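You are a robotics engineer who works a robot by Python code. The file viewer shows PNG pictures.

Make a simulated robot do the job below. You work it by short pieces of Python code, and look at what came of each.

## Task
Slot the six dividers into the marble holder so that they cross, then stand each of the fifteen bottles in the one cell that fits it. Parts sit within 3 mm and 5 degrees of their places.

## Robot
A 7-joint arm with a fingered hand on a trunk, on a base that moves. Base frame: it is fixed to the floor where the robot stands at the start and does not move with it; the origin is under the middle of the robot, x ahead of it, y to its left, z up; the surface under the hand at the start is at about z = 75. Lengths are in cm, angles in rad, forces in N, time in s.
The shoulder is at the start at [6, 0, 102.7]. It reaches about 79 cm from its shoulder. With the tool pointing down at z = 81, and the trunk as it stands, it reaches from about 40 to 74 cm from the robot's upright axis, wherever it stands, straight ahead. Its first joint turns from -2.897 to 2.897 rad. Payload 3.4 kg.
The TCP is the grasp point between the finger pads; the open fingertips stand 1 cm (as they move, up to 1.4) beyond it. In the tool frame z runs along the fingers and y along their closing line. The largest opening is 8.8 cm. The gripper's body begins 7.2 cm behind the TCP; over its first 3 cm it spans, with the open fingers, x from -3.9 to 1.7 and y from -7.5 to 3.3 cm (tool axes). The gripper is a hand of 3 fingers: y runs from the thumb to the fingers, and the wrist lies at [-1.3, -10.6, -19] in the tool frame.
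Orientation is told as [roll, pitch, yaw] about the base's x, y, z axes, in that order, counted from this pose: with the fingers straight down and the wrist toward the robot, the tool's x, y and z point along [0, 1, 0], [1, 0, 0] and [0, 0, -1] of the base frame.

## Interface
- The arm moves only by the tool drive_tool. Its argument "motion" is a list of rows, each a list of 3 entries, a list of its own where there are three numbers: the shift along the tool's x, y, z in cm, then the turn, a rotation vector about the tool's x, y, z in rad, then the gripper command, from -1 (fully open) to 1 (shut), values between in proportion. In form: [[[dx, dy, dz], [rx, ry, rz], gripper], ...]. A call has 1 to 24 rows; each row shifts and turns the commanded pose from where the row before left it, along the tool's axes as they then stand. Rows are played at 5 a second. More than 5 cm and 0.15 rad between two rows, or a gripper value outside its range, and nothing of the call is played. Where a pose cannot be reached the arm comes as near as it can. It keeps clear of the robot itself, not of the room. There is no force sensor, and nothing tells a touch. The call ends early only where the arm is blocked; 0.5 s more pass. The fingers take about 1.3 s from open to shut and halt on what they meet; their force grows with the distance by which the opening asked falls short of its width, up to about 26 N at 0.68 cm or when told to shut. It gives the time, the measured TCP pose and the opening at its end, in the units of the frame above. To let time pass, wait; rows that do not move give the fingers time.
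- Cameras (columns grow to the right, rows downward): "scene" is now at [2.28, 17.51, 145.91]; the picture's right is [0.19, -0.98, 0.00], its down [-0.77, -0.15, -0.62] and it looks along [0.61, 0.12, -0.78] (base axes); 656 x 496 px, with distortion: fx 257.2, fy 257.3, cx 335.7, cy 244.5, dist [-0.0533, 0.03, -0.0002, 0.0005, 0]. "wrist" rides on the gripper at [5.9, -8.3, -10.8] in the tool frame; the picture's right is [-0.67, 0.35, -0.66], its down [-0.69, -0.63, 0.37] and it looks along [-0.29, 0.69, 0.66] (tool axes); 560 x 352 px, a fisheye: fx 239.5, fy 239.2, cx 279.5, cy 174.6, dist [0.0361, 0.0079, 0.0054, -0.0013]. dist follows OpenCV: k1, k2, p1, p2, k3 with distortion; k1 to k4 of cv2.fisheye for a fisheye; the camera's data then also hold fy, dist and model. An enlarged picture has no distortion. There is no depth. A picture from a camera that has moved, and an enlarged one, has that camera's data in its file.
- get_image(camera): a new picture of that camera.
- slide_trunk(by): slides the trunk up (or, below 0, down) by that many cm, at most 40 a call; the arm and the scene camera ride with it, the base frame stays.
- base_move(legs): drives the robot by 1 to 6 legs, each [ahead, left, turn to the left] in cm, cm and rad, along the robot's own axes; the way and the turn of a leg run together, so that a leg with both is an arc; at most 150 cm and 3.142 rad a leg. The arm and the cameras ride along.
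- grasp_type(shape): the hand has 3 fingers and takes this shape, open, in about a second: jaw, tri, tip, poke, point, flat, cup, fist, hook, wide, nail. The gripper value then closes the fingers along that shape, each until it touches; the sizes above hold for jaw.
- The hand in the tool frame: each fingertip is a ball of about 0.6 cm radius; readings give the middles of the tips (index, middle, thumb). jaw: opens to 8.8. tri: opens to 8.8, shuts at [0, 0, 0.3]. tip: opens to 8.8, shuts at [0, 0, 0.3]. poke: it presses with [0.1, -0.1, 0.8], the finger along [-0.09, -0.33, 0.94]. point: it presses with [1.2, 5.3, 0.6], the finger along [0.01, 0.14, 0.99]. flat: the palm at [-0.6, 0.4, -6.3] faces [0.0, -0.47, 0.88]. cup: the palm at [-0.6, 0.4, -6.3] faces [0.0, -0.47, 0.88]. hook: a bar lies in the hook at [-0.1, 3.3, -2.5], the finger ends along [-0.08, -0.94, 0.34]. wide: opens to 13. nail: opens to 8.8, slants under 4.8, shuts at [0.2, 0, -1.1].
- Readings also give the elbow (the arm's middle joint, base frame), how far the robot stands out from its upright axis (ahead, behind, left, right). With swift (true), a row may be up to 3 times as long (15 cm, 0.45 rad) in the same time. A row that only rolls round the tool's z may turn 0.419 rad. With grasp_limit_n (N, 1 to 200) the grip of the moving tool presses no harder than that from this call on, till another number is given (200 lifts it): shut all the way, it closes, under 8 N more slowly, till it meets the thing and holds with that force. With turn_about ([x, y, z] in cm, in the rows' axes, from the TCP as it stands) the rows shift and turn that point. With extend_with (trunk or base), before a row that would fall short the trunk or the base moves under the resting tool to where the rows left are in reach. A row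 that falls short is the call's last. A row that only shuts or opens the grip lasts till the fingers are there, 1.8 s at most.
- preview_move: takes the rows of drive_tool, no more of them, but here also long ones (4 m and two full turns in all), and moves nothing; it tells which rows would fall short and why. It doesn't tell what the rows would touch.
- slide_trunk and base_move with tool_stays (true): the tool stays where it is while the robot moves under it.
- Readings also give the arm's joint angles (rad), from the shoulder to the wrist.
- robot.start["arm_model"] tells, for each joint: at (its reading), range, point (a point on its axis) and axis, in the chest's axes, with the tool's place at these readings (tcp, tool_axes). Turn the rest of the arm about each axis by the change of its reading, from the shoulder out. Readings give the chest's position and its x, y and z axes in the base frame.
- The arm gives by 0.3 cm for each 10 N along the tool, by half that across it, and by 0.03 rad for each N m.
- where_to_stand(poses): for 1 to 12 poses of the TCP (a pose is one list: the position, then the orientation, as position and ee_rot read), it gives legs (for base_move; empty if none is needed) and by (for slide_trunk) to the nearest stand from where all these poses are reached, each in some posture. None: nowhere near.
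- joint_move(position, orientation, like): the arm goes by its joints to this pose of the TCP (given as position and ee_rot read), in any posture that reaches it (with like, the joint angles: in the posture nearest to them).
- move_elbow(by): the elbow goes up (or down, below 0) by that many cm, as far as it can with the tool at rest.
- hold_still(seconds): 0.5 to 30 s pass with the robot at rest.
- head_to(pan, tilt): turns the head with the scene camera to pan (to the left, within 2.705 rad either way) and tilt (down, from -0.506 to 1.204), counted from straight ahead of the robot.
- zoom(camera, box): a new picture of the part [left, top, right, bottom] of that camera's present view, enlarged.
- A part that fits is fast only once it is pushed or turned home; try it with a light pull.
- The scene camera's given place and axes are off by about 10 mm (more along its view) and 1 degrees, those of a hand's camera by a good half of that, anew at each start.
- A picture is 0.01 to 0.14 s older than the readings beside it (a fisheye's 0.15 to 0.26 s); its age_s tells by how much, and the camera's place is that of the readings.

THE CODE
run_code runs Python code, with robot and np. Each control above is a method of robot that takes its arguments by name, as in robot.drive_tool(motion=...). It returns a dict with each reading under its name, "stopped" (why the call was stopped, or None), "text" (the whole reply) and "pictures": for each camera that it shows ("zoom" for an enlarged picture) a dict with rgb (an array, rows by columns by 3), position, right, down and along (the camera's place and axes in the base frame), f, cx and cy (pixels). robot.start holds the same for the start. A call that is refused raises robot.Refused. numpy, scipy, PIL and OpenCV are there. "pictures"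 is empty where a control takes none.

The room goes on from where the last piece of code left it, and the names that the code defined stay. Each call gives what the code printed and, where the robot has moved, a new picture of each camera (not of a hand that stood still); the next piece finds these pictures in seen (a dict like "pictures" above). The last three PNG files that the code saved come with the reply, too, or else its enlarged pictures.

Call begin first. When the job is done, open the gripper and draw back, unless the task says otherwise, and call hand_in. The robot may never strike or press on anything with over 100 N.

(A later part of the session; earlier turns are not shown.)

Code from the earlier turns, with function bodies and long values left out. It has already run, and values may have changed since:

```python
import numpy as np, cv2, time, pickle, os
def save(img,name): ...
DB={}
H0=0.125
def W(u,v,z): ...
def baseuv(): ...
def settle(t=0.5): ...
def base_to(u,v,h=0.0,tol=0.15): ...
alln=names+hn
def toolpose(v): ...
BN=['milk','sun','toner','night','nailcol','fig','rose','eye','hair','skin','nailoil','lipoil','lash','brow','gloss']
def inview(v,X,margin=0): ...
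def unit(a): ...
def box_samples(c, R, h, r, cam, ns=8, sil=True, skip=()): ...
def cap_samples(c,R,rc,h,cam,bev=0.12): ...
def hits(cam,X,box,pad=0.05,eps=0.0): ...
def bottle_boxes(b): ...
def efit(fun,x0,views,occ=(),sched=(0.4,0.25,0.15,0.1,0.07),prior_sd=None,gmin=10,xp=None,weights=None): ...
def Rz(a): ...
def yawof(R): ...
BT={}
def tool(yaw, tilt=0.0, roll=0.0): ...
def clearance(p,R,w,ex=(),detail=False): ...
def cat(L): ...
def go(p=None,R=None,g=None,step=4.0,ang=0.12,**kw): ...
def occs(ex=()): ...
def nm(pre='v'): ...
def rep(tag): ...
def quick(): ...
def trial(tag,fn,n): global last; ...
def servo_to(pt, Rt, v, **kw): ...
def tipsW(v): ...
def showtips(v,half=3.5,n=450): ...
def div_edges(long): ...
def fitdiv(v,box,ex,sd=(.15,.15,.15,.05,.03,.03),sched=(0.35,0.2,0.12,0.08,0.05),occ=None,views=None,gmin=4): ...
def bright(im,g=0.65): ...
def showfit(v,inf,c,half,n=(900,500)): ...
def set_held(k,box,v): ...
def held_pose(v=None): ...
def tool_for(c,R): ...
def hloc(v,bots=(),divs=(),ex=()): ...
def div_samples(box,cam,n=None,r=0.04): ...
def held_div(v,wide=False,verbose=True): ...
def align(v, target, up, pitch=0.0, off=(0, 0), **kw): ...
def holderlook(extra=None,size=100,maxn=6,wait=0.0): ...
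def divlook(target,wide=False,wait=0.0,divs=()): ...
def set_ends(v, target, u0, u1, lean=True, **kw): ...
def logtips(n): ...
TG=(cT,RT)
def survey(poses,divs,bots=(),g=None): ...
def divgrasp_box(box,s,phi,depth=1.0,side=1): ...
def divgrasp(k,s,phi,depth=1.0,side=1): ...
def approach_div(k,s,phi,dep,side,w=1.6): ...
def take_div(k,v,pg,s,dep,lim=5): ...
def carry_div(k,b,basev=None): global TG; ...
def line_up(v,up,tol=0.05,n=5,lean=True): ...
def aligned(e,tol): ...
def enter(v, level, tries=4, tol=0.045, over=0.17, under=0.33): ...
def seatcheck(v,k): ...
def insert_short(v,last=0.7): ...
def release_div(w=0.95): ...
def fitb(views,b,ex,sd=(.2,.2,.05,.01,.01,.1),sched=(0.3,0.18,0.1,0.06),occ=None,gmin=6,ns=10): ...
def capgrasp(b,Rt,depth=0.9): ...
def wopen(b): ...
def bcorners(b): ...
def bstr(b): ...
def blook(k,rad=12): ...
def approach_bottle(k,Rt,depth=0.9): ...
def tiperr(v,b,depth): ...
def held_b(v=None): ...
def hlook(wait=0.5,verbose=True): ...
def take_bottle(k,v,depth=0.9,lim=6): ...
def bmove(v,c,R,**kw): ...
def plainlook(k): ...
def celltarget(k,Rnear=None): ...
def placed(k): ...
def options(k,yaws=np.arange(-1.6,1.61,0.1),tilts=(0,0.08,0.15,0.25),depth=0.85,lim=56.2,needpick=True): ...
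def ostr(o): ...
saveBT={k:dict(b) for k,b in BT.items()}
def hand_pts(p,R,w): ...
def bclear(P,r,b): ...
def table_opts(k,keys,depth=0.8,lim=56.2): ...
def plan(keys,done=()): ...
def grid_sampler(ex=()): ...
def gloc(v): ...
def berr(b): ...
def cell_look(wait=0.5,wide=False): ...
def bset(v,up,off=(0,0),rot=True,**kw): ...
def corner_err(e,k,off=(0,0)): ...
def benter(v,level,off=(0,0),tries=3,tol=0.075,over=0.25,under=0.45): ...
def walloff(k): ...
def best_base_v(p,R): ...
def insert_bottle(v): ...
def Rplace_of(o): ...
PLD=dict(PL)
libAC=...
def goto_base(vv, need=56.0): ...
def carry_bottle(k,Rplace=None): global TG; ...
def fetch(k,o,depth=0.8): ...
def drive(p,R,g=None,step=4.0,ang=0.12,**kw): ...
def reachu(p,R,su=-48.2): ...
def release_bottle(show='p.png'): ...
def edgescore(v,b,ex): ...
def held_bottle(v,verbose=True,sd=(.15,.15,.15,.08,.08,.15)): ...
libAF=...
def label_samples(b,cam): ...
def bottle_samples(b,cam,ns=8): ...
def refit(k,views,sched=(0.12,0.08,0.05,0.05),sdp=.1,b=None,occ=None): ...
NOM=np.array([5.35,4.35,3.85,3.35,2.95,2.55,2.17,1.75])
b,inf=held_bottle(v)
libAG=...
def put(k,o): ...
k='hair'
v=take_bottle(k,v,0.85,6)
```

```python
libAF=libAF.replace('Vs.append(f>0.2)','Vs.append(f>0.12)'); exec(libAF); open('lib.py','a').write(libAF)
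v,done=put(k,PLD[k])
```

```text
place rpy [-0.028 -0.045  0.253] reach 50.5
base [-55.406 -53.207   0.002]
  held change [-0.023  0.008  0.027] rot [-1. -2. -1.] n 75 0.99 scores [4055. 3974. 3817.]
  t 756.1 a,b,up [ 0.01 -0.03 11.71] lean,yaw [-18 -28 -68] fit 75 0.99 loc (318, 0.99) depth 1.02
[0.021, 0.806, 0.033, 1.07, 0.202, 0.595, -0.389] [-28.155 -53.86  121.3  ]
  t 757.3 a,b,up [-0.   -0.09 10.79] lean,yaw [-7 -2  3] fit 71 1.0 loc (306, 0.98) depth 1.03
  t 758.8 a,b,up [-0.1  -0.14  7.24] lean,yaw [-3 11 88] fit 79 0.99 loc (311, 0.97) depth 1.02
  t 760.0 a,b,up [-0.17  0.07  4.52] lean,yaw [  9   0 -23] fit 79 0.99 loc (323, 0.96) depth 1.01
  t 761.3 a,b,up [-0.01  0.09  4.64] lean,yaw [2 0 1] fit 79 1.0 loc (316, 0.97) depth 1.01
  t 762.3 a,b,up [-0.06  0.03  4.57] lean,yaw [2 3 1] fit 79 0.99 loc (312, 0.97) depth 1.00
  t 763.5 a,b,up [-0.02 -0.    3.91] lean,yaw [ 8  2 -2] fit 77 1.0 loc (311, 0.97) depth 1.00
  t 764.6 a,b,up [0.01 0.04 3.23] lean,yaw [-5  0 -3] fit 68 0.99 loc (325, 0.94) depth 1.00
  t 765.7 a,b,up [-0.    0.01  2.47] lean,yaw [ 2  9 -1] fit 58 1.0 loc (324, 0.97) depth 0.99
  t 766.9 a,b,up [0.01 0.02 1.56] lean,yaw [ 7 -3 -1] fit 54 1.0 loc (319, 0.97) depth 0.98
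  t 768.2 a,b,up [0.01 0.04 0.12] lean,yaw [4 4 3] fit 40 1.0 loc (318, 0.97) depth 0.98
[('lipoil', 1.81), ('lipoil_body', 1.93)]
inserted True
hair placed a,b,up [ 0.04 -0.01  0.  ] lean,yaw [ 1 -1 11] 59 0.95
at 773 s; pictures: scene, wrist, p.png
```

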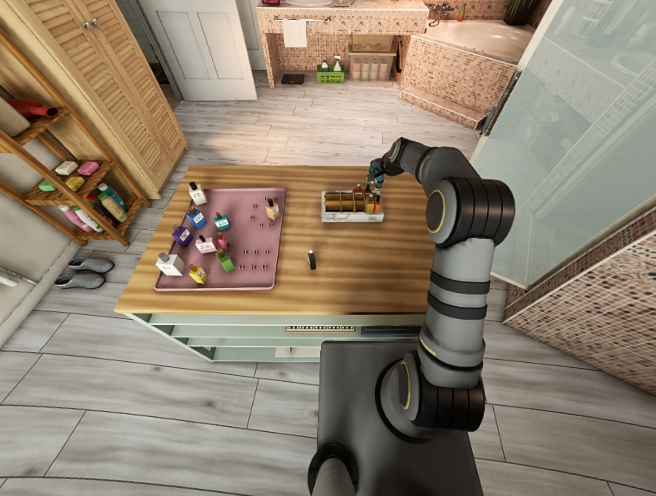

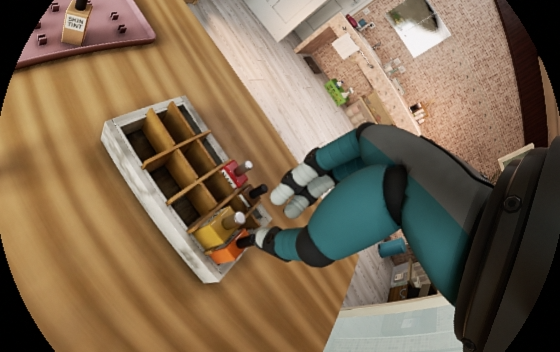

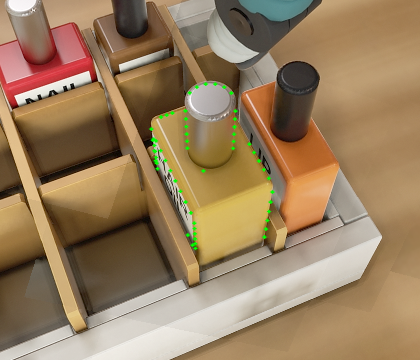

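```python
libAH = r'''
def whole(k,o,depth=0.85,lim=6):
    v=fetch(k,o,depth); v=take_bottle(k,v,depth,lim); b=BT[k]; inf=v['binf']
    lean=np.arccos(b['R'][2,2]); T=(tipsW(v).mean(0)-b['c'])@b['R']; dep=b['H']+b['hc']-T[2]
    print('held: lean %.3f depth %.2f bottom %.2f'%(lean,dep,b['c'][2]))
    if inf['inl']<0.8 or lean>0.14 or not(0.5<dep<1.3) or b['c'][2]<76.0: print('CHECK GRIP'); return v,False
    os.remove('m.png')
    return put(k,o)
'''
open('lib.py','a').write(libAH); exec(libAH)
k='toner'; v,done=whole(k,PLD[k],0.9,7)
```

```text
base [-55.464  -6.264  -0.002]
clear [('toner_body', 0.95), ('night_body', 3.94), ('night', 4.11), ('eye_body', 6.34)]
[-0.749, 0.89, -0.518, 1.216, -0.075, 0.618, 0.826] [-31.662   7.577 119.88 ] 2.81
uv [ 7.28  13.112 75.53 ] yaw 149.0 L 3.85 W 3.36 H 6.34 hc 2.61 rc 0.91
uv [ 7.285 13.115 75.528] yaw 149.0 L 3.85 W 3.37 H 6.34 hc 2.62 rc 0.92 1122 0.96 loc (203, 0.9211822660098522)
err [-0.    -0.034  0.012]
single-view bias [-0.028  0.055  0.058 -0.001 -0.002 -0.007] 59 0.98
1.28 [[0.53, 0.98, 0.29], [-1.02, 1.1, 0.31], [0.06, -1.41, 0.14]]
  held change [-0.033  0.023  0.058] rot [  1.  -1. -30.] n 53 1.0 scores [2607. 2239. 2182.]
  held change [-0.021  0.017  0.024] rot [ -5.   3. -11.] n 54 1.0 scores [2557. 2026. 2003.]
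[[0.53, 0.98, 0.29], [-1.02, 1.1, 0.31], [0.1, -1.32, 0.23]]
held: lean 0.006 depth 1.03 bottom 76.58
place rpy [ 0.01 -0.    0.34] reach 51.9
base [-54.865 -51.552   0.013]
  held change [ 0.006 -0.032 -0.034] rot [29. -1.  6.] n 53 1.0 scores [1930. 2060. 2764.]
  t 796.9 a,b,up [-0.33  0.3  11.3 ] lean,yaw [ 36  13 -35] fit 53 1.0 loc (277, 0.97) depth 1.01
[0.079, 0.82, 0.122, 1.063, 0.215, 0.663, -0.48] [-27.008 -52.19  120.89 ]
  t 798.1 a,b,up [ 0.02  0.02 10.88] lean,yaw [ 9  8 -7] fit 53 1.0 loc (266, 0.97) depth 1.00
  t 799.5 a,b,up [-0.1  -0.35  7.17] lean,yaw [-32  15  21] fit 55 0.98 loc (266, 0.97) depth 1.06
  t 800.7 a,b,up [-0.03 -0.1   4.79] lean,yaw [-6  0  4] fit 55 0.96 loc (259, 0.96) depth 1.07
  t 801.7 a,b,up [0.   0.06 4.56] lean,yaw [ 0 -2 -6] fit 55 0.98 loc (264, 0.95) depth 1.06
  t 802.8 a,b,up [ 0.03 -0.04  3.91] lean,yaw [-6  1 -2] fit 55 0.93 loc (254, 0.96) depth 1.05
  t 803.9 a,b,up [0.06 0.03 3.13] lean,yaw [ 0  2 -1] fit 43 1.0 loc (264, 0.94) depth 1.04
  t 805.0 a,b,up [-0.08  0.    2.49] lean,yaw [ 4 11 -4] fit 33 1.0 loc (250, 0.95) depth 1.04
  t 806.2 a,b,up [-0.06 -0.06  1.56] lean,yaw [ 0 -5  2] fit 30 1.0 loc (244, 0.95) depth 1.03
  t 807.3 a,b,up [ 0.17 -0.07  0.06] lean,yaw [ -4 -13  -3] fit 26 0.96 loc (231, 0.95) depth 1.03
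[('hair_body', 1.76), ('hair', 2.35)]
inserted True
toner placed a,b,up [0.01 0.04 0.  ] lean,yaw [ 1 -1 14] 38 0.87
at 812 s; pictures: scene, wrist, p.png
```

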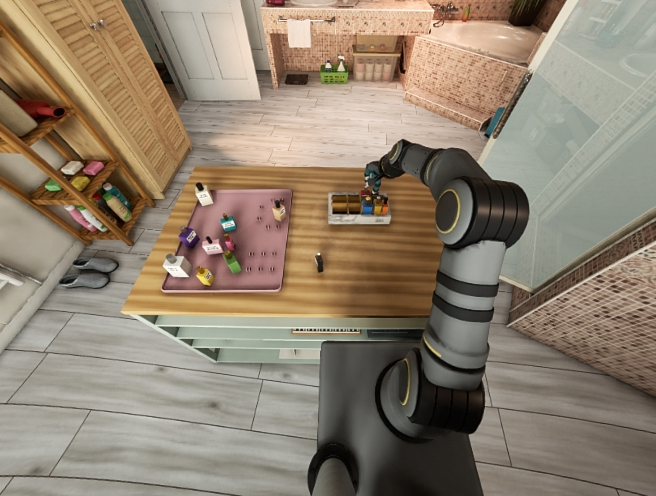

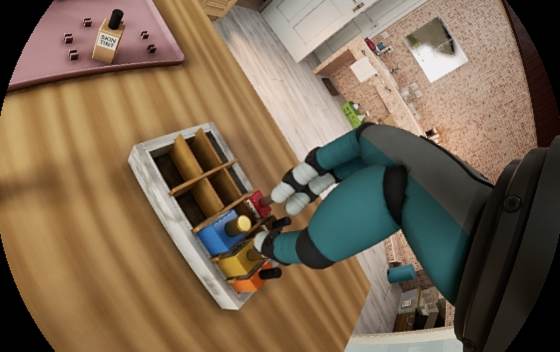

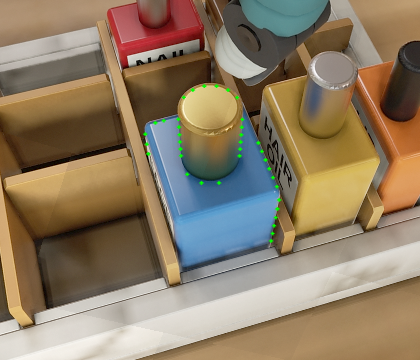

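```python
libAC=libAC.replace('*0.8,25)','*0.8,34)'); exec(libAC); open('lib.py','a').write(libAC)
k='milk'; v=fetch(k,PLD[k],0.95); v=take_bottle(k,v,0.95,10); v=hlook(2); print(bstr(BT[k]))
```

```text
base [-54.462 -18.746  -0.001]
clear [('milk_body', 0.91), ('night_body', 5.99), ('night', 6.62), ('rose_body', 6.72)]
[-1.222, 0.515, -0.374, 1.758, -0.634, 0.614, 1.457] [-42.288  -4.876 126.71 ] 3.12
uv [-12.573  14.853  75.531] yaw 89.0 L 5.36 W 3.86 H 6.78 hc 2.58 rc 1.05
uv [-12.572  14.853  75.532] yaw 88.8 L 5.36 W 3.87 H 6.77 hc 2.58 rc 1.05 896 0.96 loc (180, 0.9555555555555556)
err [ 0.108  0.154 -0.022]
err [-0.011 -0.065 -0.046]
single-view bias [-0.015  0.006  0.001 -0.    -0.003 -0.005] 75 0.93
1.7 [[0.47, 1.26, 0.31], [-1.08, 1.43, 0.36], [0.05, -1.32, 0.22]]
  held change [ 0.037 -0.019  0.03 ] rot [  0.  -5. -22.] n 78 1.0 scores [3423. 3375. 3272.]
  held change [-0.01   0.015 -0.007] rot [27.  6. 32.] n 78 0.99 scores [3436. 3368. 3264.]
[[0.47, 1.26, 0.31], [-0.88, 1.46, 0.33], [-0.12, -1.34, 0.16]]
  held change [ 0.001 -0.004 -0.001] rot [-4.  0.  0.] n 78 0.92 scores [3425. 3346. 3250.]
uv [-12.602  14.964  76.766] yaw 89.3 L 5.36 W 3.87 H 6.77 hc 2.58 rc 1.05
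at 830 s; pictures: scene, wrist, m.png
```

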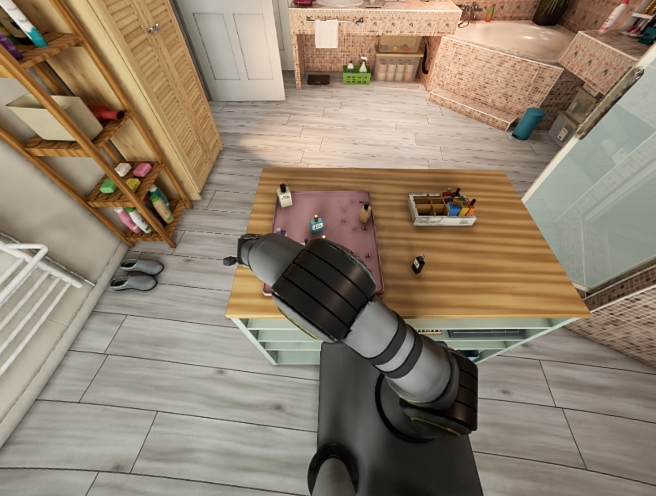

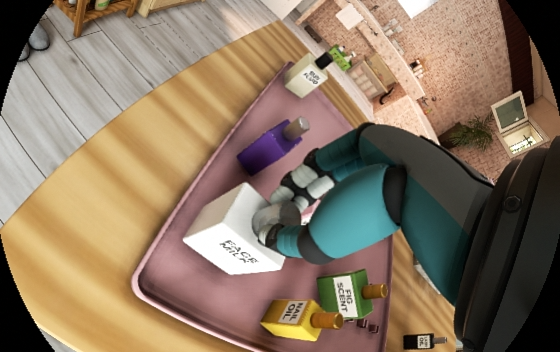

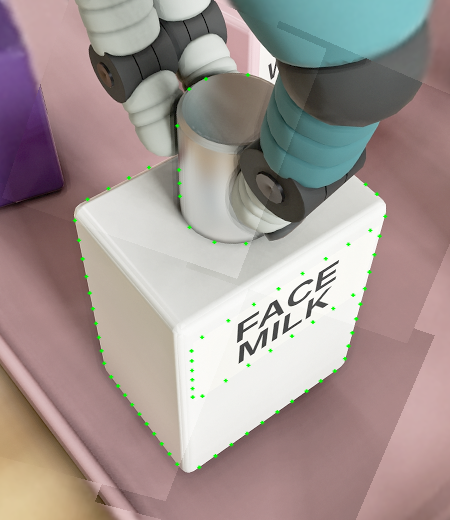

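```python
v,done=put(k,PLD[k])
```

```text
place rpy [-0.014  0.005 -0.013] reach 50.6
base [-54.893 -37.418   0.003]
  held change [ 0.008 -0.004 -0.009] rot [ 0.  1. -0.] n 84 0.96 scores [3592. 3503. 3398.]
  t 838.8 a,b,up [ 0.08 -0.27 10.97] lean,yaw [-29   2 -81] fit 84 0.96 loc (146, 0.99) depth 0.86
[-0.035, 0.792, -0.068, 1.096, 0.045, 0.62, -0.009] [-28.254 -36.684 121.53 ]
  t 840.4 a,b,up [ 0.01  0.11 10.9 ] lean,yaw [20  2 68] fit 78 0.92 loc (171, 0.99) depth 0.85
  t 841.5 a,b,up [-0.09  0.02 10.84] lean,yaw [ 7  5 24] fit 79 0.92 loc (154, 0.99) depth 0.86
  t 843.0 a,b,up [0.03 0.18 7.28] lean,yaw [ 1 -3 -2] fit 79 0.92 loc (146, 0.99) depth 0.85
  t 844.2 a,b,up [-0.04  0.09  4.66] lean,yaw [1 1 1] fit 79 0.94 loc (143, 0.99) depth 0.86
  t 845.4 a,b,up [-0.2   0.15  3.9 ] lean,yaw [ 5 16  6] fit 78 0.92 loc (141, 0.99) depth 0.87
  t 846.6 a,b,up [-0.11 -0.03  3.14] lean,yaw [  5   0 -33] fit 80 0.93 loc (146, 0.97) depth 0.85
  t 847.8 a,b,up [ 0.13 -0.06  3.25] lean,yaw [-6  2  0] fit 80 0.93 loc (152, 0.98) depth 0.84
  t 848.8 a,b,up [ 0.04 -0.1   3.2 ] lean,yaw [-4 -9 -1] fit 80 0.99 loc (153, 0.96) depth 0.85
  t 850.0 a,b,up [-0.01 -0.03  2.49] lean,yaw [ 2  2 17] fit 63 1.0 loc (150, 0.96) depth 0.85
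  t 851.1 a,b,up [0.   0.07 1.58] lean,yaw [-1  3 -2] fit 53 1.0 loc (152, 0.96) depth 0.85
  t 852.4 a,b,up [-0.06 -0.02  0.06] lean,yaw [12  5 -2] fit 51 0.94 loc (147, 0.94) depth 0.84
[('L1', 3.34), ('S4', 3.81)]
inserted True
milk placed a,b,up [-0.03 -0.05  0.03] lean,yaw [0 1 2] 61 0.97
at 858 s; pictures: scene, wrist, p.png
```

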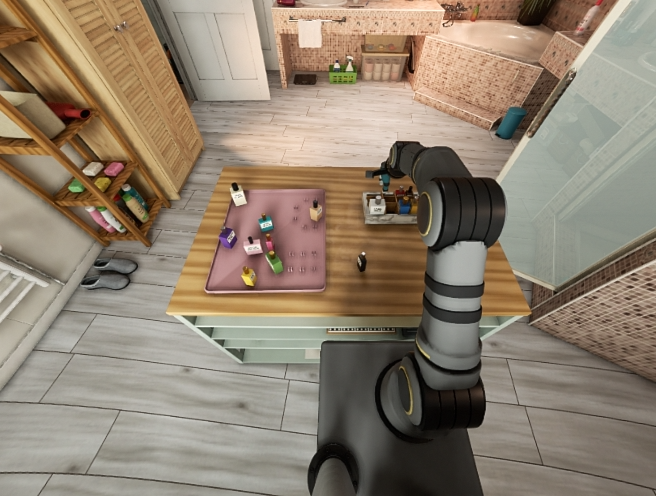

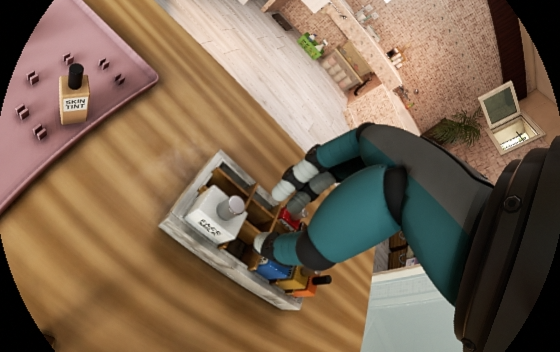

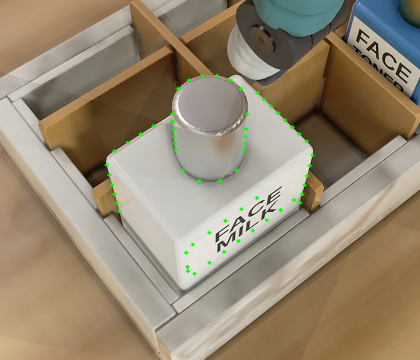

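```python
k='rose'; v,done=whole(k,PLD[k],0.85,6)
```

```text
base [-55.093 -29.542   0.   ]
clear [('rose_body', 0.9), ('gloss', 3.72), ('gloss_body', 3.97), ('fig_body', 5.31)]
[-1.257, 0.796, -0.625, 1.539, -0.353, 0.34, 1.133] [-40.945 -10.709 121.86 ] 2.31
uv [-4.1    6.267 75.531] yaw 102.6 L 5.36 W 2.18 H 5.16 hc 2.57 rc 0.60
uv [-4.099  6.267 75.533] yaw 102.6 L 5.37 W 2.19 H 5.15 hc 2.58 rc 0.60 1306 0.99 loc (251, 0.9601593625498008)
err [-0.043 -0.122 -0.023]
err [-0.026 -0.005  0.028]
single-view bias [ 0.001 -0.005  0.002  0.003  0.001  0.001] 78 1.0
0.66 [[0.45, 0.67, 0.34], [-0.86, 0.79, 0.4], [0.0, -1.02, 0.22]]
  held change [ 0.047 -0.057  0.025] rot [  6. -15. -59.] n 82 1.0 scores [4207. 4123. 3998.]
  held change [ 0.014 -0.048 -0.059] rot [-14. -10. -54.] n 83 0.99 scores [4232. 4147. 4023.]
[[0.5, 0.62, 0.43], [-0.96, 0.87, 0.29], [-0.01, -0.95, 0.3]]
held: lean 0.026 depth 0.90 bottom 76.71
place rpy [-0.003 -0.129  0.007] reach 55.5
base [-54.237 -37.249   0.   ]
  held change [-0.001  0.003  0.002] rot [-1. -0. -1.] n 84 1.0 scores [4467. 4378. 4237.]
  t 882.4 a,b,up [ 0.03  0.02 11.21] lean,yaw [ 22 -18 -23] fit 84 1.0 loc (227, 0.95) depth 0.82
[0.058, 1.047, 0.134, 0.756, -0.166, 0.572, 0.061] [-24.144 -38.228 116.08 ]
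  t 884.1 a,b,up [0.19 0.1  7.1 ] lean,yaw [ 9 -4 -5] fit 84 1.0 loc (190, 0.96) depth 0.83
  t 885.3 a,b,up [ 0.11 -0.02  4.65] lean,yaw [ 1 -3  1] fit 84 1.0 loc (189, 0.95) depth 0.84
  t 886.4 a,b,up [0.05 0.14 3.89] lean,yaw [ 3 -4  6] fit 74 1.0 loc (191, 0.95) depth 0.83
  t 887.6 a,b,up [-0.11 -0.01  3.17] lean,yaw [-4  5 -2] fit 70 1.0 loc (184, 0.97) depth 0.83
  t 888.8 a,b,up [ 0.03 -0.01  2.53] lean,yaw [  1 -10  -2] fit 61 1.0 loc (186, 0.95) depth 0.81
  t 889.9 a,b,up [-0.03  0.09  1.58] lean,yaw [4 0 6] fit 47 1.0 loc (183, 0.96) depth 0.82
  t 891.1 a,b,up [-0.04 -0.04  0.15] lean,yaw [4 8 0] fit 33 1.0 loc (187, 0.96) depth 0.82
[('L2', 1.62), ('milk', 2.49)]
inserted True
rose placed a,b,up [0.04 0.02 0.04] lean,yaw [ 1 -1  2] 54 1.0
at 896 s; pictures: scene, wrist, p.png
```

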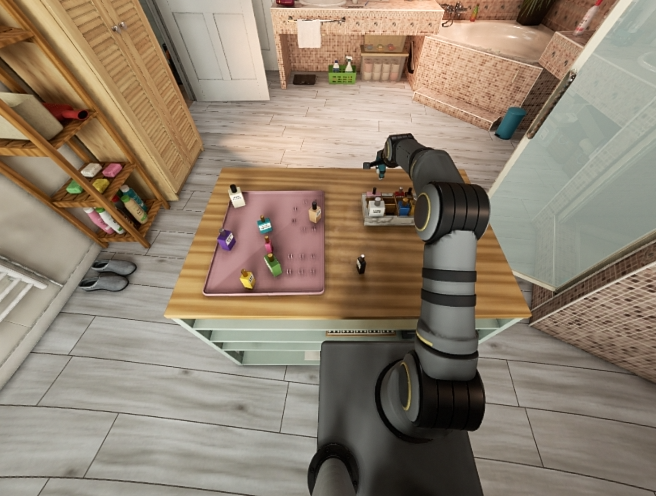

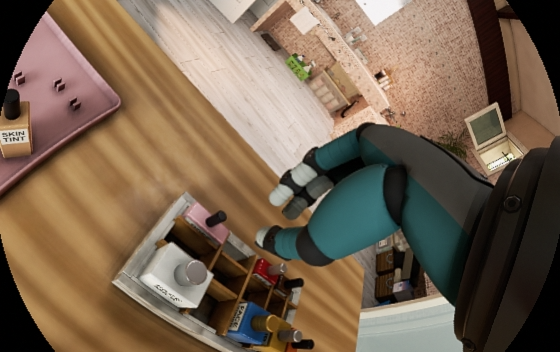

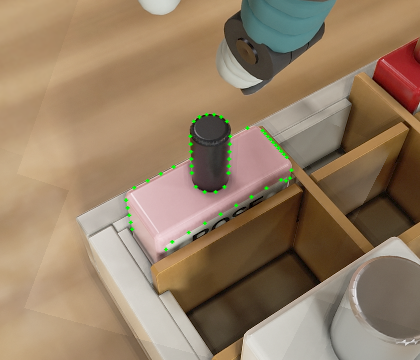

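```python
libAI = r'''
def final_clear(k,up=0.12):
    pt,Rt=tool_for(TG[0]+[0,0,up],TG[1]); b=BT[k]; BT[k]=dict(b,c=TG[0],R=TG[1])
    c=[x for x in clearance(pt,Rt,2*b['rc']+0.5,[k],True) if x[0]!=k+'_body']; BT[k]=b; return c
def put(k,o,minclear=0.3):
    v=carry_bottle(k,Rplace_of(o)); c=final_clear(k); print('final clearance',c)
    if c[0][1]<minclear: print('TOO TIGHT'); return v,False
    v,done=insert_bottle(v); print('inserted',done)
    if done: release_bottle()
    else: save(showfit(v,v['binf'],BT[k]['c']+[0,0,4],6,(600,520))['rgb'],'m.png')
    return v,done
'''
open('lib.py','a').write(libAI); exec(libAI)
k='sun'; o=dict(PLD[k]); o['tilt']=0.11; o['Rk']=Rz(o['pyaw']-o['yaw'])@Rplace_of(o)
v,done=whole(k,o,0.95,9)
```

```text
base [-54.178  14.558  -0.001]
clear [('sun_body', 0.6), ('table', 7.13), ('night', 12.45), ('eye', 13.53)]
[0.059, 1.114, 0.166, 0.752, -0.141, 0.527, -0.023] [-23.44   13.498 114.12 ] 3.24
uv [19.9   16.749 75.533] yaw 112.5 L 4.37 W 3.85 H 6.55 hc 2.58 rc 1.04
uv [19.9   16.748 75.536] yaw 112.5 L 4.38 W 3.86 H 6.54 hc 2.58 rc 1.04 1156 0.97 loc (59, 0.9830508474576272)
err [-0.023 -0.008  0.098]
single-view bias [-0.04   0.017  0.039  0.    -0.     0.008] 74 0.97
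1.54 [[0.52, 1.11, 0.44], [-0.92, 1.31, 0.29], [0.13, -1.49, 0.17]]
  held change [-0.122 -0.071  0.037] rot [ 3. -5.  9.] n 85 0.92 scores [3680. 3606. 1889.]
  held change [0.006 0.021 0.003] rot [  9. -15.   8.] n 84 0.99 scores [3862. 3785. 3670.]
[[0.52, 1.11, 0.44], [-1.04, 1.3, 0.26], [-0.06, -1.52, 0.21]]
held: lean 0.022 depth 1.13 bottom 76.78
place rpy [-0.012 -0.09  -0.318] reach 49.5
base [-54.875 -39.356   0.01 ]
  held change [ 0.001  0.001 -0.002] rot [-0. -0. -0.] n 84 0.99 scores [3951. 3872. 3755.]
  t 921.6 a,b,up [-0.01  0.2  11.23] lean,yaw [  8 -21  33] fit 84 0.99 loc (124, 0.96) depth 1.16
[-0.133, 0.754, -0.22, 1.223, -0.197, 0.487, 0.487] [-28.911 -36.863 122.28 ]
  t 923.3 a,b,up [ 0.22 -0.09  7.31] lean,yaw [ 5 -5 -2] fit 84 0.99 loc (121, 0.96) depth 1.15
final clearance [('toner_body', 1.56), ('milk_body', 1.64), ('toner', 1.94)]
  t 924.6 a,b,up [-0.04 -0.08  4.61] lean,yaw [-2 -5 -2] fit 73 0.99 loc (123, 0.94) depth 1.14
  t 925.9 a,b,up [-0.11  0.07  3.91] lean,yaw [  3   9 -47] fit 71 1.0 loc (122, 0.96) depth 1.05
  t 927.1 a,b,up [-0.07  0.06  3.23] lean,yaw [ 2  2 34] fit 70 0.99 loc (138, 0.91) depth 1.11
  t 928.3 a,b,up [0.07 0.04 3.12] lean,yaw [6 3 9] fit 69 0.99 loc (119, 0.89) depth 1.10
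  t 929.4 a,b,up [0.08 0.02 2.61] lean,yaw [ 4 -8  3] fit 68 0.99 loc (133, 0.96) depth 1.10
  t 930.5 a,b,up [-0.04  0.09  1.52] lean,yaw [15  4 -3] fit 54 1.0 loc (134, 0.97) depth 1.10
  t 931.7 a,b,up [0.01 0.06 0.12] lean,yaw [4 4 7] fit 50 0.98 loc (130, 0.95) depth 1.10
[('milk_body', 1.6), ('toner_body', 1.68)]
inserted True
sun placed a,b,up [-0.   -0.02  0.06] lean,yaw [-1  2 20] 51 0.67
at 937 s; pictures: scene, wrist, p.png
```

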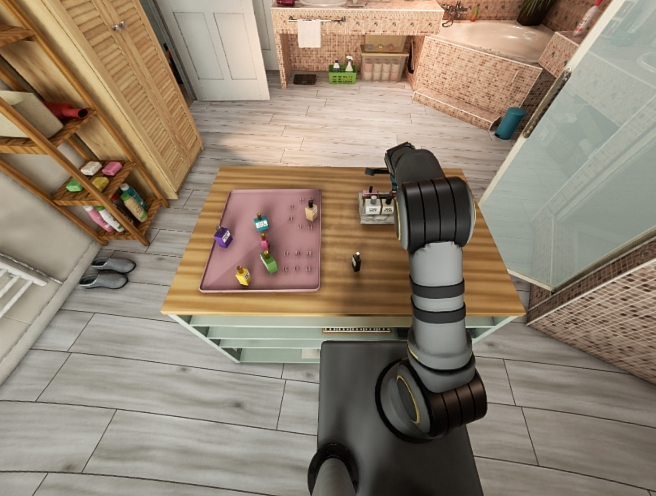

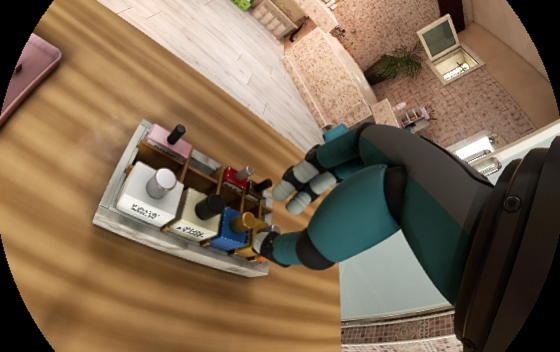

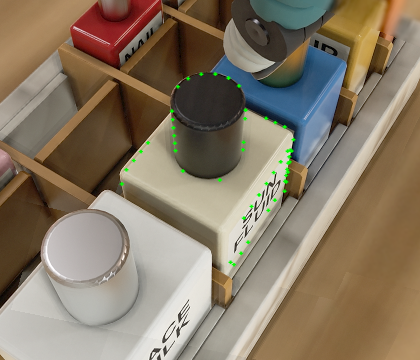

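```python
rem=['skin','fig','gloss','nailoil','lash','eye','night']; donek=[q for q in BT if BT[q].get('placed')]
PL=plan(rem,donek); PLD=dict(PL); print(bstr(BT['lash']))
```

```text
skin     yaw -1.00 fam 0 tilt 0.15 pick yaw  0.03 reach 48.2 56.0 clear pick 9.00 place 0.93
fig      yaw -0.90 fam 0 tilt 0.08 pick yaw  1.27 reach 37.0 56.2 clear pick 4.50 place 0.68
gloss    yaw  0.00 fam 0 tilt 0.15 pick yaw -0.04 reach 32.3 55.5 clear pick 5.76 place 1.33
nailoil  yaw -0.80 fam 0 tilt 0.08 pick yaw -1.05 reach 24.9 55.8 clear pick 9.00 place 0.55
lash     yaw -0.60 fam 0 tilt 0.08 pick yaw -0.32 reach 26.5 54.7 clear pick 9.00 place 0.57
eye      yaw -0.20 fam 0 tilt 0.15 pick yaw  0.19 reach 41.9 55.2 clear pick 9.00 place 1.25
night    yaw -0.80 fam 0 tilt 0.08 pick yaw  0.48 reach 38.1 55.6 clear pick 9.00 place 0.76
uv [ -9.928 -30.048  75.104] yaw 17.3 L 2.96 W 1.75 H 5.96 hc 2.63 rc 0.62
at 937 s; pictures: none, as the robot has not moved
```

```python
libAJ = r'''
def mkopt(k,yaw,tilt,depth=0.8):
    b=BT[k]; pb=placed(k); Rp=tool(yaw,tilt); d=yawof(b['R'])-yawof(pb['R']); y=(yaw+d+np.pi/2)%np.pi-np.pi/2
    BT[k]=pb
    for dy in(-0.12,0,0.12):
        Rq=Rz(dy)@Rp; pp=capgrasp(pb,Rq,depth); print('  yaw',round(yaw+dy,2),'reach %.1f'%reachu(pp,Rq),[c for c in clearance(pp,Rq,2*b['rc']+0.5,[k],True) if c[0]!=k+'_body'][:3])
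    BT[k]=b
    return dict(yaw=yaw,tilt=tilt,fam=0,pyaw=y,Rk=Rz(y-yaw)@Rp)
'''
open('lib.py','a').write(libAJ); exec(libAJ)
k='skin'; o=mkopt(k,-1.0,0.18); v,done=whole(k,o,0.75,6)
```

```text
yaw -1.12 reach 56.5 [('nailcol', 1.18), ('sun_body', 1.19), ('toner_body', 1.27)]
  yaw -1.0 reach 55.4 [('nailcol', 0.98), ('sun_body', 1.08), ('toner_body', 1.11)]
  yaw -0.88 reach 54.5 [('nailcol', 0.77), ('toner_body', 0.98), ('sun_body', 1.01)]
base [-55.159 -34.482  -0.002]
clear [('skin_body', 0.86), ('table', 6.68), ('gloss', 14.01), ('eye_body', 15.34)]
[-0.347, 0.883, -0.051, 1.175, -0.141, 0.332, 0.464] [-28.171 -26.958 119.45 ] 2.58
uv [ 12.018 -14.048  75.53 ] yaw 150.8 L 3.35 W 2.95 H 5.84 hc 2.56 rc 0.80
uv [ 12.015 -14.046  75.53 ] yaw 150.9 L 3.35 W 2.96 H 5.84 hc 2.56 rc 0.80 575 0.91 loc (42, 0.9761904761904762)
err [-0.01  -0.008 -0.018]
single-view bias [-0.055  0.015  0.064 -0.002  0.002 -0.01 ] 54 1.0
0.71 [[0.52, 0.88, 0.34], [-0.97, 1.07, 0.29], [-0.04, -1.11, 0.27]]
  held change [-0.06  -0.097  0.089] rot [ 1. -2. -6.] n 54 1.0 scores [3034. 2974. 2902.]
  held change [ 0.033 -0.031 -0.008] rot [ 1. -2.  8.] n 52 1.0 scores [2838. 2782. 2695.]
[[0.56, 0.8, 0.43], [-0.97, 1.07, 0.29], [-0.04, -1.11, 0.27]]
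held: lean 0.005 depth 0.84 bottom 76.81
place rpy [ 0.148 -0.092 -0.998] reach 55.7
base [-53.895 -34.369  -0.003]
  held change [0.006 0.133 0.148] rot [-12.  -1.   5.] n 54 1.0 scores [2696. 2642. 2764.]
  t 958.5 a,b,up [ 0.43 -0.06 11.2 ] lean,yaw [-32 -47  38] fit 54 1.0 loc (157, 0.98) depth 0.86
[-0.12, 1.129, -0.557, 0.665, -0.03, 0.857, 1.056] [-23.298 -33.174 114.2  ]
  t 959.9 a,b,up [ 0.02 -0.02 10.75] lean,yaw [-3 -5 -3] fit 51 1.0 loc (152, 0.97) depth 0.87
  t 961.4 a,b,up [0.07 0.   7.37] lean,yaw [ -4 -14 -61] fit 53 0.98 loc (150, 0.96) depth 0.85
final clearance [('nailcol', 0.82), ('brow', 0.98), ('toner_body', 1.28)]
  t 962.7 a,b,up [-0.03  0.    4.44] lean,yaw [8 1 5] fit 52 1.0 loc (168, 0.89) depth 0.85
  t 963.9 a,b,up [0.11 0.02 3.97] lean,yaw [ 6 -2  7] fit 42 1.0 loc (141, 0.87) depth 0.86
  t 965.1 a,b,up [0.12 0.01 1.75] lean,yaw [  7 -12   1] fit 34 1.0 loc (129, 0.84) depth 0.88
  t 966.2 a,b,up [0.15 0.12 0.21] lean,yaw [ 17 -22  10] fit 27 1.0 loc (149, 0.93) depth 0.92
[('nailcol', 0.8), ('brow', 1.02)]
inserted True
skin placed a,b,up [-0.02 -0.01  0.01] lean,yaw [ 0  3 19] 48 0.94
at 971 s; pictures: scene, wrist, p.png
```

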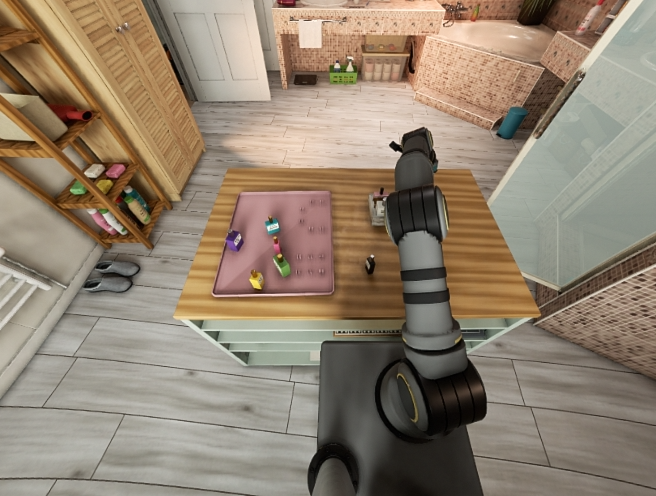

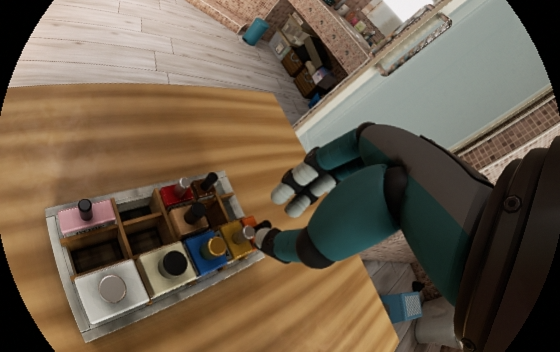

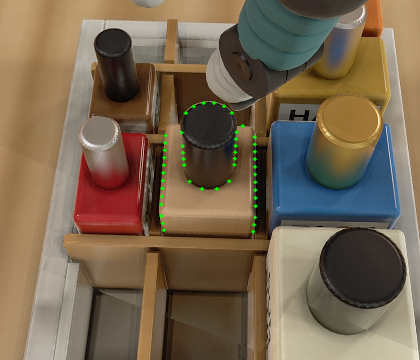

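```python
k='fig'; o=mkopt(k,-1.0,0.17); v,done=whole(k,o,0.75,8)
```

```text
yaw -1.12 reach 56.4 [('milk_body', 0.96), ('rose', 1.2), ('rose_body', 1.93)]
  yaw -1.0 reach 55.3 [('milk_body', 0.78), ('rose', 1.0), ('milk', 1.62)]
  yaw -0.88 reach 54.4 [('milk_body', 0.62), ('rose', 0.78), ('milk', 1.28)]
base [-53.895 -34.369  -0.003]
clear [('fig_body', 0.91), ('gloss', 4.17), ('gloss_body', 4.78), ('nailoil_body', 5.55)]
[0.213, 0.745, 0.89, 1.773, 0.106, 0.354, -0.838] [-29.003 -35.824 123.38 ] 2.48
uv [-10.102  -1.802  75.527] yaw 35.9 L 5.36 W 2.96 H 5.60 hc 2.64 rc 0.81
uv [-10.104  -1.802  75.524] yaw 35.8 L 5.36 W 2.96 H 5.61 hc 2.64 rc 0.81 1037 0.96 loc (121, 0.9917355371900827)
err [ 0.019  0.032 -0.033]
single-view bias [-0.008 -0.031  0.006 -0.004 -0.005 -0.007] 54 1.0
0.81 [[0.54, 0.9, 0.4], [-0.9, 1.25, 0.3], [0.01, -1.05, 0.32]]
  held change [ 0.083 -0.017  0.063] rot [-2.  9. 16.] n 48 1.0 scores [2359. 2354. 2173.]
  held change [ 0.004 -0.04   0.047] rot [ -3. -16. -17.] n 49 1.0 scores [2617. 2564. 2113.]
[[0.54, 0.9, 0.4], [-0.85, 1.03, 0.3], [0.01, -1.05, 0.32]]
held: lean 0.009 depth 0.81 bottom 76.91
place rpy [ 0.158 -0.072 -1.004] reach 55.4
base [-53.474 -29.009  -0.001]
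  held change [ 0.009 -0.026 -0.029] rot [ 3. -1.  4.] n 51 1.0 scores [2776. 2722. 2635.]
  t 997.5 a,b,up [ 0.09 -0.12 11.13] lean,yaw [-19 -28  -4] fit 51 1.0 loc (104, 0.99) depth 0.81
[-0.291, 1.091, -0.712, 0.81, 0.096, 0.84, 1.084] [-23.979 -23.998 115.78 ]
  t 999.0 a,b,up [ 0.11 -0.03  7.23] lean,yaw [-2 -5 -4] fit 52 1.0 loc (103, 0.99) depth 0.82
final clearance [('rose', 0.89), ('milk_body', 0.96), ('milk', 1.68)]
  t 1000.2 a,b,up [0.05 0.18 4.57] lean,yaw [-3 -2 10] fit 52 0.98 loc (97, 0.97) depth 0.84
  t 1001.5 a,b,up [-0.01  0.03  4.65] lean,yaw [1 0 0] fit 53 1.0 loc (96, 0.96) depth 0.85
  t 1002.7 a,b,up [-0.05  0.07  3.96] lean,yaw [ 2 -3 -1] fit 53 0.98 loc (90, 1.0) depth 0.86
  t 1003.9 a,b,up [0.06 0.06 3.23] lean,yaw [ 8 -3 11] fit 50 1.0 loc (73, 0.97) depth 0.89
  t 1005.4 a,b,up [ 0.01 -0.04  2.48] lean,yaw [-1  0  0] fit 41 1.0 loc (77, 0.97) depth 0.89
  t 1006.7 a,b,up [ 0.1  -0.09  1.5 ] lean,yaw [-6  1  0] fit 35 1.0 loc (76, 0.95) depth 0.90
  t 1007.9 a,b,up [-0.03  0.05  0.25] lean,yaw [ -2 -10   7] fit 30 1.0 loc (81, 1.0) depth 0.91
[('milk_body', 0.94), ('rose', 0.97)]
inserted True
fig placed a,b,up [-0.05 -0.01 -0.  ] lean,yaw [1 0 7] 44 0.91
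at 1013 s; pictures: scene, wrist, p.png
```

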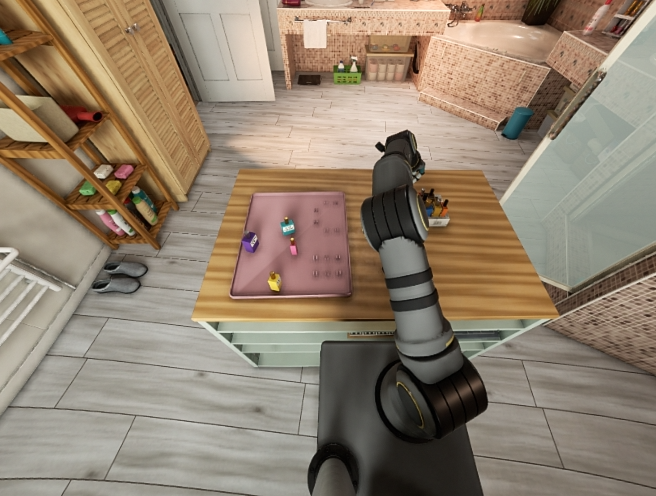

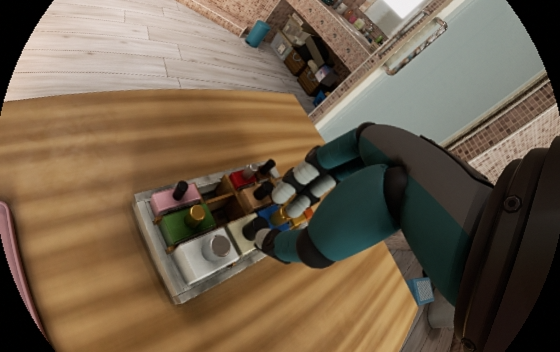

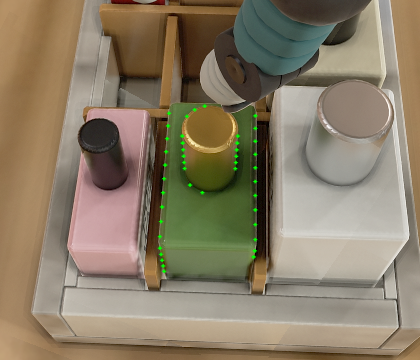

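```python
print('holder shift seen lately',[np.round(DB[n]['loc'][0][:3],2).tolist() for n in list(DB)[-12:] if 'loc' in DB[n]][-5:])
libAC=libAC.replace('ut=-54.2 if','ut=-54.4 if'); exec(libAC); open('lib.py','a').write(libAC)
k='gloss'; o=mkopt(k,-0.1,0.18); v,done=whole(k,o,0.78,5)
```

```text
holder shift seen lately [[-0.03, -0.01, -0.0], [0.04, 0.0, 0.02], [0.04, 0.01, 0.09], [0.06, 0.02, 0.09], [0.05, 0.02, 0.09]]
  yaw -0.22 reach 55.1 [('brow_body', 1.09), ('L2', 1.28), ('S1', 1.33)]
  yaw -0.1 reach 55.0 [('brow_body', 1.25), ('L2', 1.28), ('S1', 1.39)]
  yaw 0.02 reach 55.1 [('L2', 1.28), ('brow', 1.38), ('brow_body', 1.41)]
base [-53.474 -29.009  -0.001]
clear [('gloss_body', 0.92), ('table', 5.65), ('eye', 5.85), ('eye_body', 6.13)]
[-1.417, 0.805, -0.84, 1.705, -0.328, 0.353, 1.333] [-42.085  -8.872 122.22 ] 2.44
uv [-2.676  0.722 75.53 ] yaw 179.3 L 2.17 W 1.76 H 4.97 hc 2.58 rc 0.61
uv [-2.673  0.723 75.531] yaw 179.6 L 2.18 W 1.77 H 4.97 hc 2.57 rc 0.61 1074 0.98 loc (230, 0.9565217391304348)
err [-0.07   0.079  0.01 ]
err [-0.027  0.004  0.067]
single-view bias [-0.002 -0.006 -0.005  0.001 -0.001  0.005] 79 1.0
0.0 [[0.43, 0.11, 0.38], [-0.9, 0.82, 0.33], [-0.02, -1.11, 0.28]]
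  held change [-0.157 -0.217  0.009] rot [32. -3. 37.] n 70 0.96 scores [1674. 3625. 3530.]
  held change [ 0.016  0.055 -0.033] rot [ 24. -50.   3.] n 69 1.0 scores [2534. 3760. 3679.]
[[0.5, -0.04, 0.31], [-0.92, 0.82, 0.35], [0.17, -1.0, 0.35]]
held: lean 0.077 depth 0.93 bottom 76.78
place rpy [-0.015 -0.102  0.004] reach 56.6
base [-54.317 -52.881  -0.003]
  off command by [ 0.452 -0.042 -0.018] [-0.001  0.001  0.001]
  held change [-0.002  0.004  0.012] rot [ 0.  1. -1.] n 67 0.88 scores [3268. 3202. 3097.]
  t 1037.2 a,b,up [ 0.17  0.07 11.53] lean,yaw [ 32  33 -58] fit 67 0.88 loc (199, 0.98) depth 0.91
[0.026, 1.269, 0.131, 0.342, -0.152, 0.787, 0.017] [-22.558 -53.515 110.37 ]
  t 1038.9 a,b,up [-0.2   0.05  7.23] lean,yaw [  2  11 -17] fit 71 0.93 loc (169, 0.99) depth 0.94
final clearance [('brow', 1.06), ('brow_body', 1.14), ('L2', 1.3)]
  t 1040.4 a,b,up [ 0.2  -0.17  4.56] lean,yaw [ -9 -26 -27] fit 71 0.96 loc (170, 0.98) depth 0.98
  t 1041.6 a,b,up [ 0.06 -0.06  4.6 ] lean,yaw [-2  1 -1] fit 71 0.96 loc (173, 0.97) depth 0.99
  t 1042.9 a,b,up [-0.01 -0.08  3.97] lean,yaw [-4  8 -3] fit 62 0.89 loc (168, 0.98) depth 0.96
  t 1044.1 a,b,up [-0.04  0.04  3.23] lean,yaw [  4  -8 -38] fit 48 1.0 loc (165, 0.98) depth 0.97
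  t 1045.3 a,b,up [0.01 0.06 2.47] lean,yaw [  9 -11  17] fit 47 1.0 loc (156, 0.97) depth 0.97
  t 1046.7 a,b,up [0.03 0.04 1.59] lean,yaw [ 7  2 -8] fit 29 0.93 loc (161, 0.98) depth 0.97
  t 1047.9 a,b,up [-0.03  0.1   0.16] lean,yaw [ 6 -1  5] fit 19 0.95 loc (155, 0.98) depth 0.96
[('brow', 0.94), ('brow_body', 1.2)]
inserted True
gloss placed a,b,up [-0.03  0.   -0.01] lean,yaw [ 0  0 -7] 33 1.0
at 1053 s; pictures: scene, wrist, p.png
```

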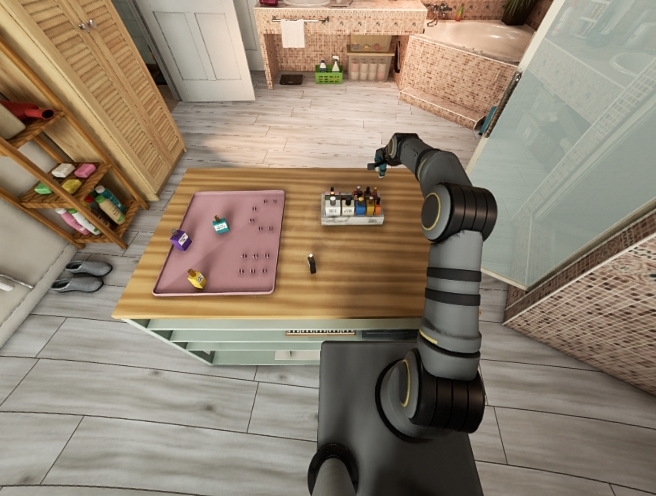

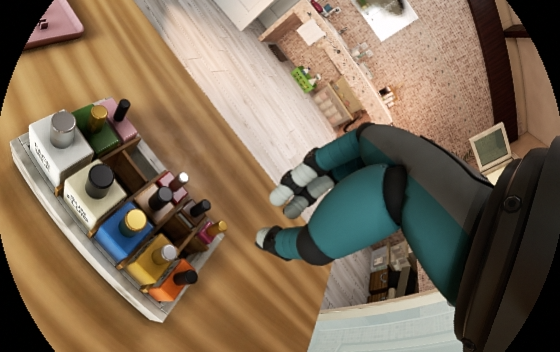

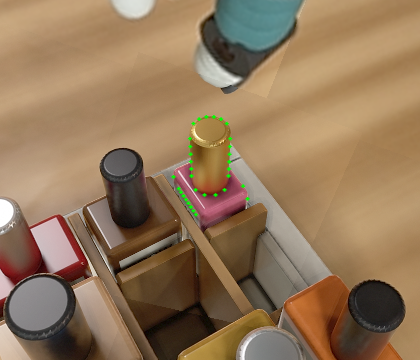

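```python
libAK = r'''
def tiperr(v,b,depth):
    p,R=toolpose(v); T=np.array(v['read']['fingertips']); m=(T[:2].mean(0)+T[2])/2; m[0]=T[:2,0].mean()*0.7+T[2,0]*0.3
    cc=b['c']+b['R'][:,2]*(b['H']+b['hc']-depth); return cc-(p+R@(m+[0.08,0.04,0]))
'''
open('lib.py','a').write(libAK); exec(libAK)
k='nailoil'
for yaw,t in ((-0.8,0.12),(-0.9,0.17),(-0.7,0.1)): print(yaw,t); o=mkopt(k,yaw,t)
```

```text
-0.8 0.12
  yaw -0.92 reach 56.0 [('skin', 0.5), ('skin_body', 0.69), ('hair_body', 0.74)]
  yaw -0.8 reach 55.1 [('hair_body', 0.58), ('brow', 0.66), ('skin_body', 0.72)]
  yaw -0.68 reach 54.3 [('hair_body', 0.46), ('brow', 0.48), ('gloss', 0.51)]
-0.9 0.17
  yaw -1.02 reach 55.9 [('skin', 0.31), ('skin_body', 0.64), ('hair_body', 0.87)]
  yaw -0.9 reach 54.9 [('skin', 0.59), ('skin_body', 0.66), ('hair_body', 0.7)]
  yaw -0.78 reach 54.1 [('hair_body', 0.55), ('brow', 0.67), ('skin_body', 0.7)]
-0.7 0.1
  yaw -0.82 reach 55.6 [('hair_body', 0.61), ('brow', 0.67), ('skin', 0.71)]
  yaw -0.7 reach 54.8 [('brow', 0.48), ('hair_body', 0.48), ('gloss', 0.54)]
  yaw -0.58 reach 54.2 [('brow', 0.32), ('gloss', 0.37), ('hair_body', 0.37)]
at 1053 s; pictures: none, as the robot has not moved
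```

```python
o=mkopt(k,-0.83,0.14)
go(W(4,baseuv()[1],97),tool(-0.5,0.1)); base_to(-55.2,-12); settle()
v,done=whole(k,o,0.7,5)
```

```text
yaw -0.95 reach 55.9 [('skin', 0.44), ('skin_body', 0.66), ('hair_body', 0.77)]
  yaw -0.83 reach 54.9 [('hair_body', 0.61), ('skin_body', 0.7), ('brow', 0.72)]
  yaw -0.71 reach 54.2 [('hair_body', 0.48), ('brow', 0.55), ('gloss', 0.59)]
base [-55.395 -11.332   0.003]
clear [('nailoil_body', 0.96), ('table', 6.58), ('night_body', 14.68), ('night', 15.75)]
[-1.587, 0.55, -0.892, 2.032, -0.412, 0.906, 2.149] [-46.973   4.038 126.76 ] 2.31
uv [-15.657   5.253  75.531] yaw 167.3 L 2.96 W 2.56 H 5.66 hc 2.57 rc 0.71
uv [-15.658   5.252  75.532] yaw 167.2 L 2.97 W 2.56 H 5.67 hc 2.56 rc 0.71 1130 0.95 loc (71, 1.0)
err [-0.016 -0.049 -0.04 ]
single-view bias [ 0.002 -0.002 -0.006 -0.001  0.003  0.   ] 86 0.99
0.64 [[0.59, 1.0, 0.34], [-0.92, 0.96, 0.4], [-0.01, -1.0, 0.38]]
  held change [ 0.057 -0.076  0.022] rot [  6.  -2. -81.] n 83 1.0 scores [4694. 4600. 4463.]
  held change [-0.013 -0.022 -0.008] rot [-7. -9. 30.] n 84 1.0 scores [4806. 4711. 4568.]
[[0.59, 1.0, 0.34], [-0.92, 0.96, 0.4], [-0.01, -1.0, 0.38]]
held: lean 0.012 depth 0.72 bottom 76.84
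place rpy [ 0.095 -0.084 -0.787] reach 54.9
base [-54.212 -42.745  -0.001]
  held change [-0.002  0.004  0.007] rot [-0. -0. -0.] n 85 0.99 scores [4629. 4537. 4399.]
  t 1080.1 a,b,up [ 0.32  0.03 11.56] lean,yaw [ -2 -62  -4] fit 85 0.99 loc (174, 0.97) depth 0.70
[-0.159, 1.047, -0.429, 0.759, -0.126, 0.798, 0.923] [-24.455 -40.537 115.94 ]
  t 1081.4 a,b,up [ 0.09  0.02 10.77] lean,yaw [  2 -11   6] fit 84 0.99 loc (177, 0.97) depth 0.70
  t 1082.8 a,b,up [-0.13  0.01  7.02] lean,yaw [ 18  42 -11] fit 87 0.99 loc (167, 0.99) depth 0.73
final clearance [('brow', 0.64), ('hair_body', 0.71), ('gloss', 0.8), ('skin', 0.82)]
  t 1084.1 a,b,up [-0.    0.07  4.51] lean,yaw [-1  5  7] fit 74 0.99 loc (119, 0.96) depth 0.67
  t 1085.2 a,b,up [0.11 0.03 4.64] lean,yaw [ 1 -2  9] fit 76 1.0 loc (124, 0.94) depth 0.66
  t 1086.4 a,b,up [ 0.01 -0.1   4.56] lean,yaw [-2 -2 -2] fit 76 0.99 loc (120, 0.96) depth 0.65
  t 1087.5 a,b,up [-0.1   0.07  4.67] lean,yaw [-1 -1 -3] fit 74 1.0 loc (115, 0.97) depth 0.60
  t 1088.6 a,b,up [ 0.2  -0.35  4.63] lean,yaw [-41 -28 -67] fit 76 1.0 loc (123, 0.97) depth 0.65
  t 1090.0 a,b,up [0.21 0.23 4.57] lean,yaw [ 32 -22  54] fit 75 1.0 loc (124, 0.92) depth 0.65
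  t 1091.3 a,b,up [0.01 0.04 3.95] lean,yaw [ 1 -8 -1] fit 73 1.0 loc (122, 0.98) depth 0.65
  t 1092.6 a,b,up [-0.01 -0.05  1.7 ] lean,yaw [ -9 -14  -4] fit 39 1.0 loc (105, 0.92) depth 0.65
  t 1093.9 a,b,up [0.02 0.09 0.11] lean,yaw [15  7 13] fit 25 0.92 loc (125, 0.94) depth 0.67
[('brow', 0.55), ('gloss', 0.64)]
inserted True
nailoil placed a,b,up [ 0.04  0.05 -0.02] lean,yaw [0 0 8] 42 0.93
at 1099 s; pictures: scene, wrist, p.png
```

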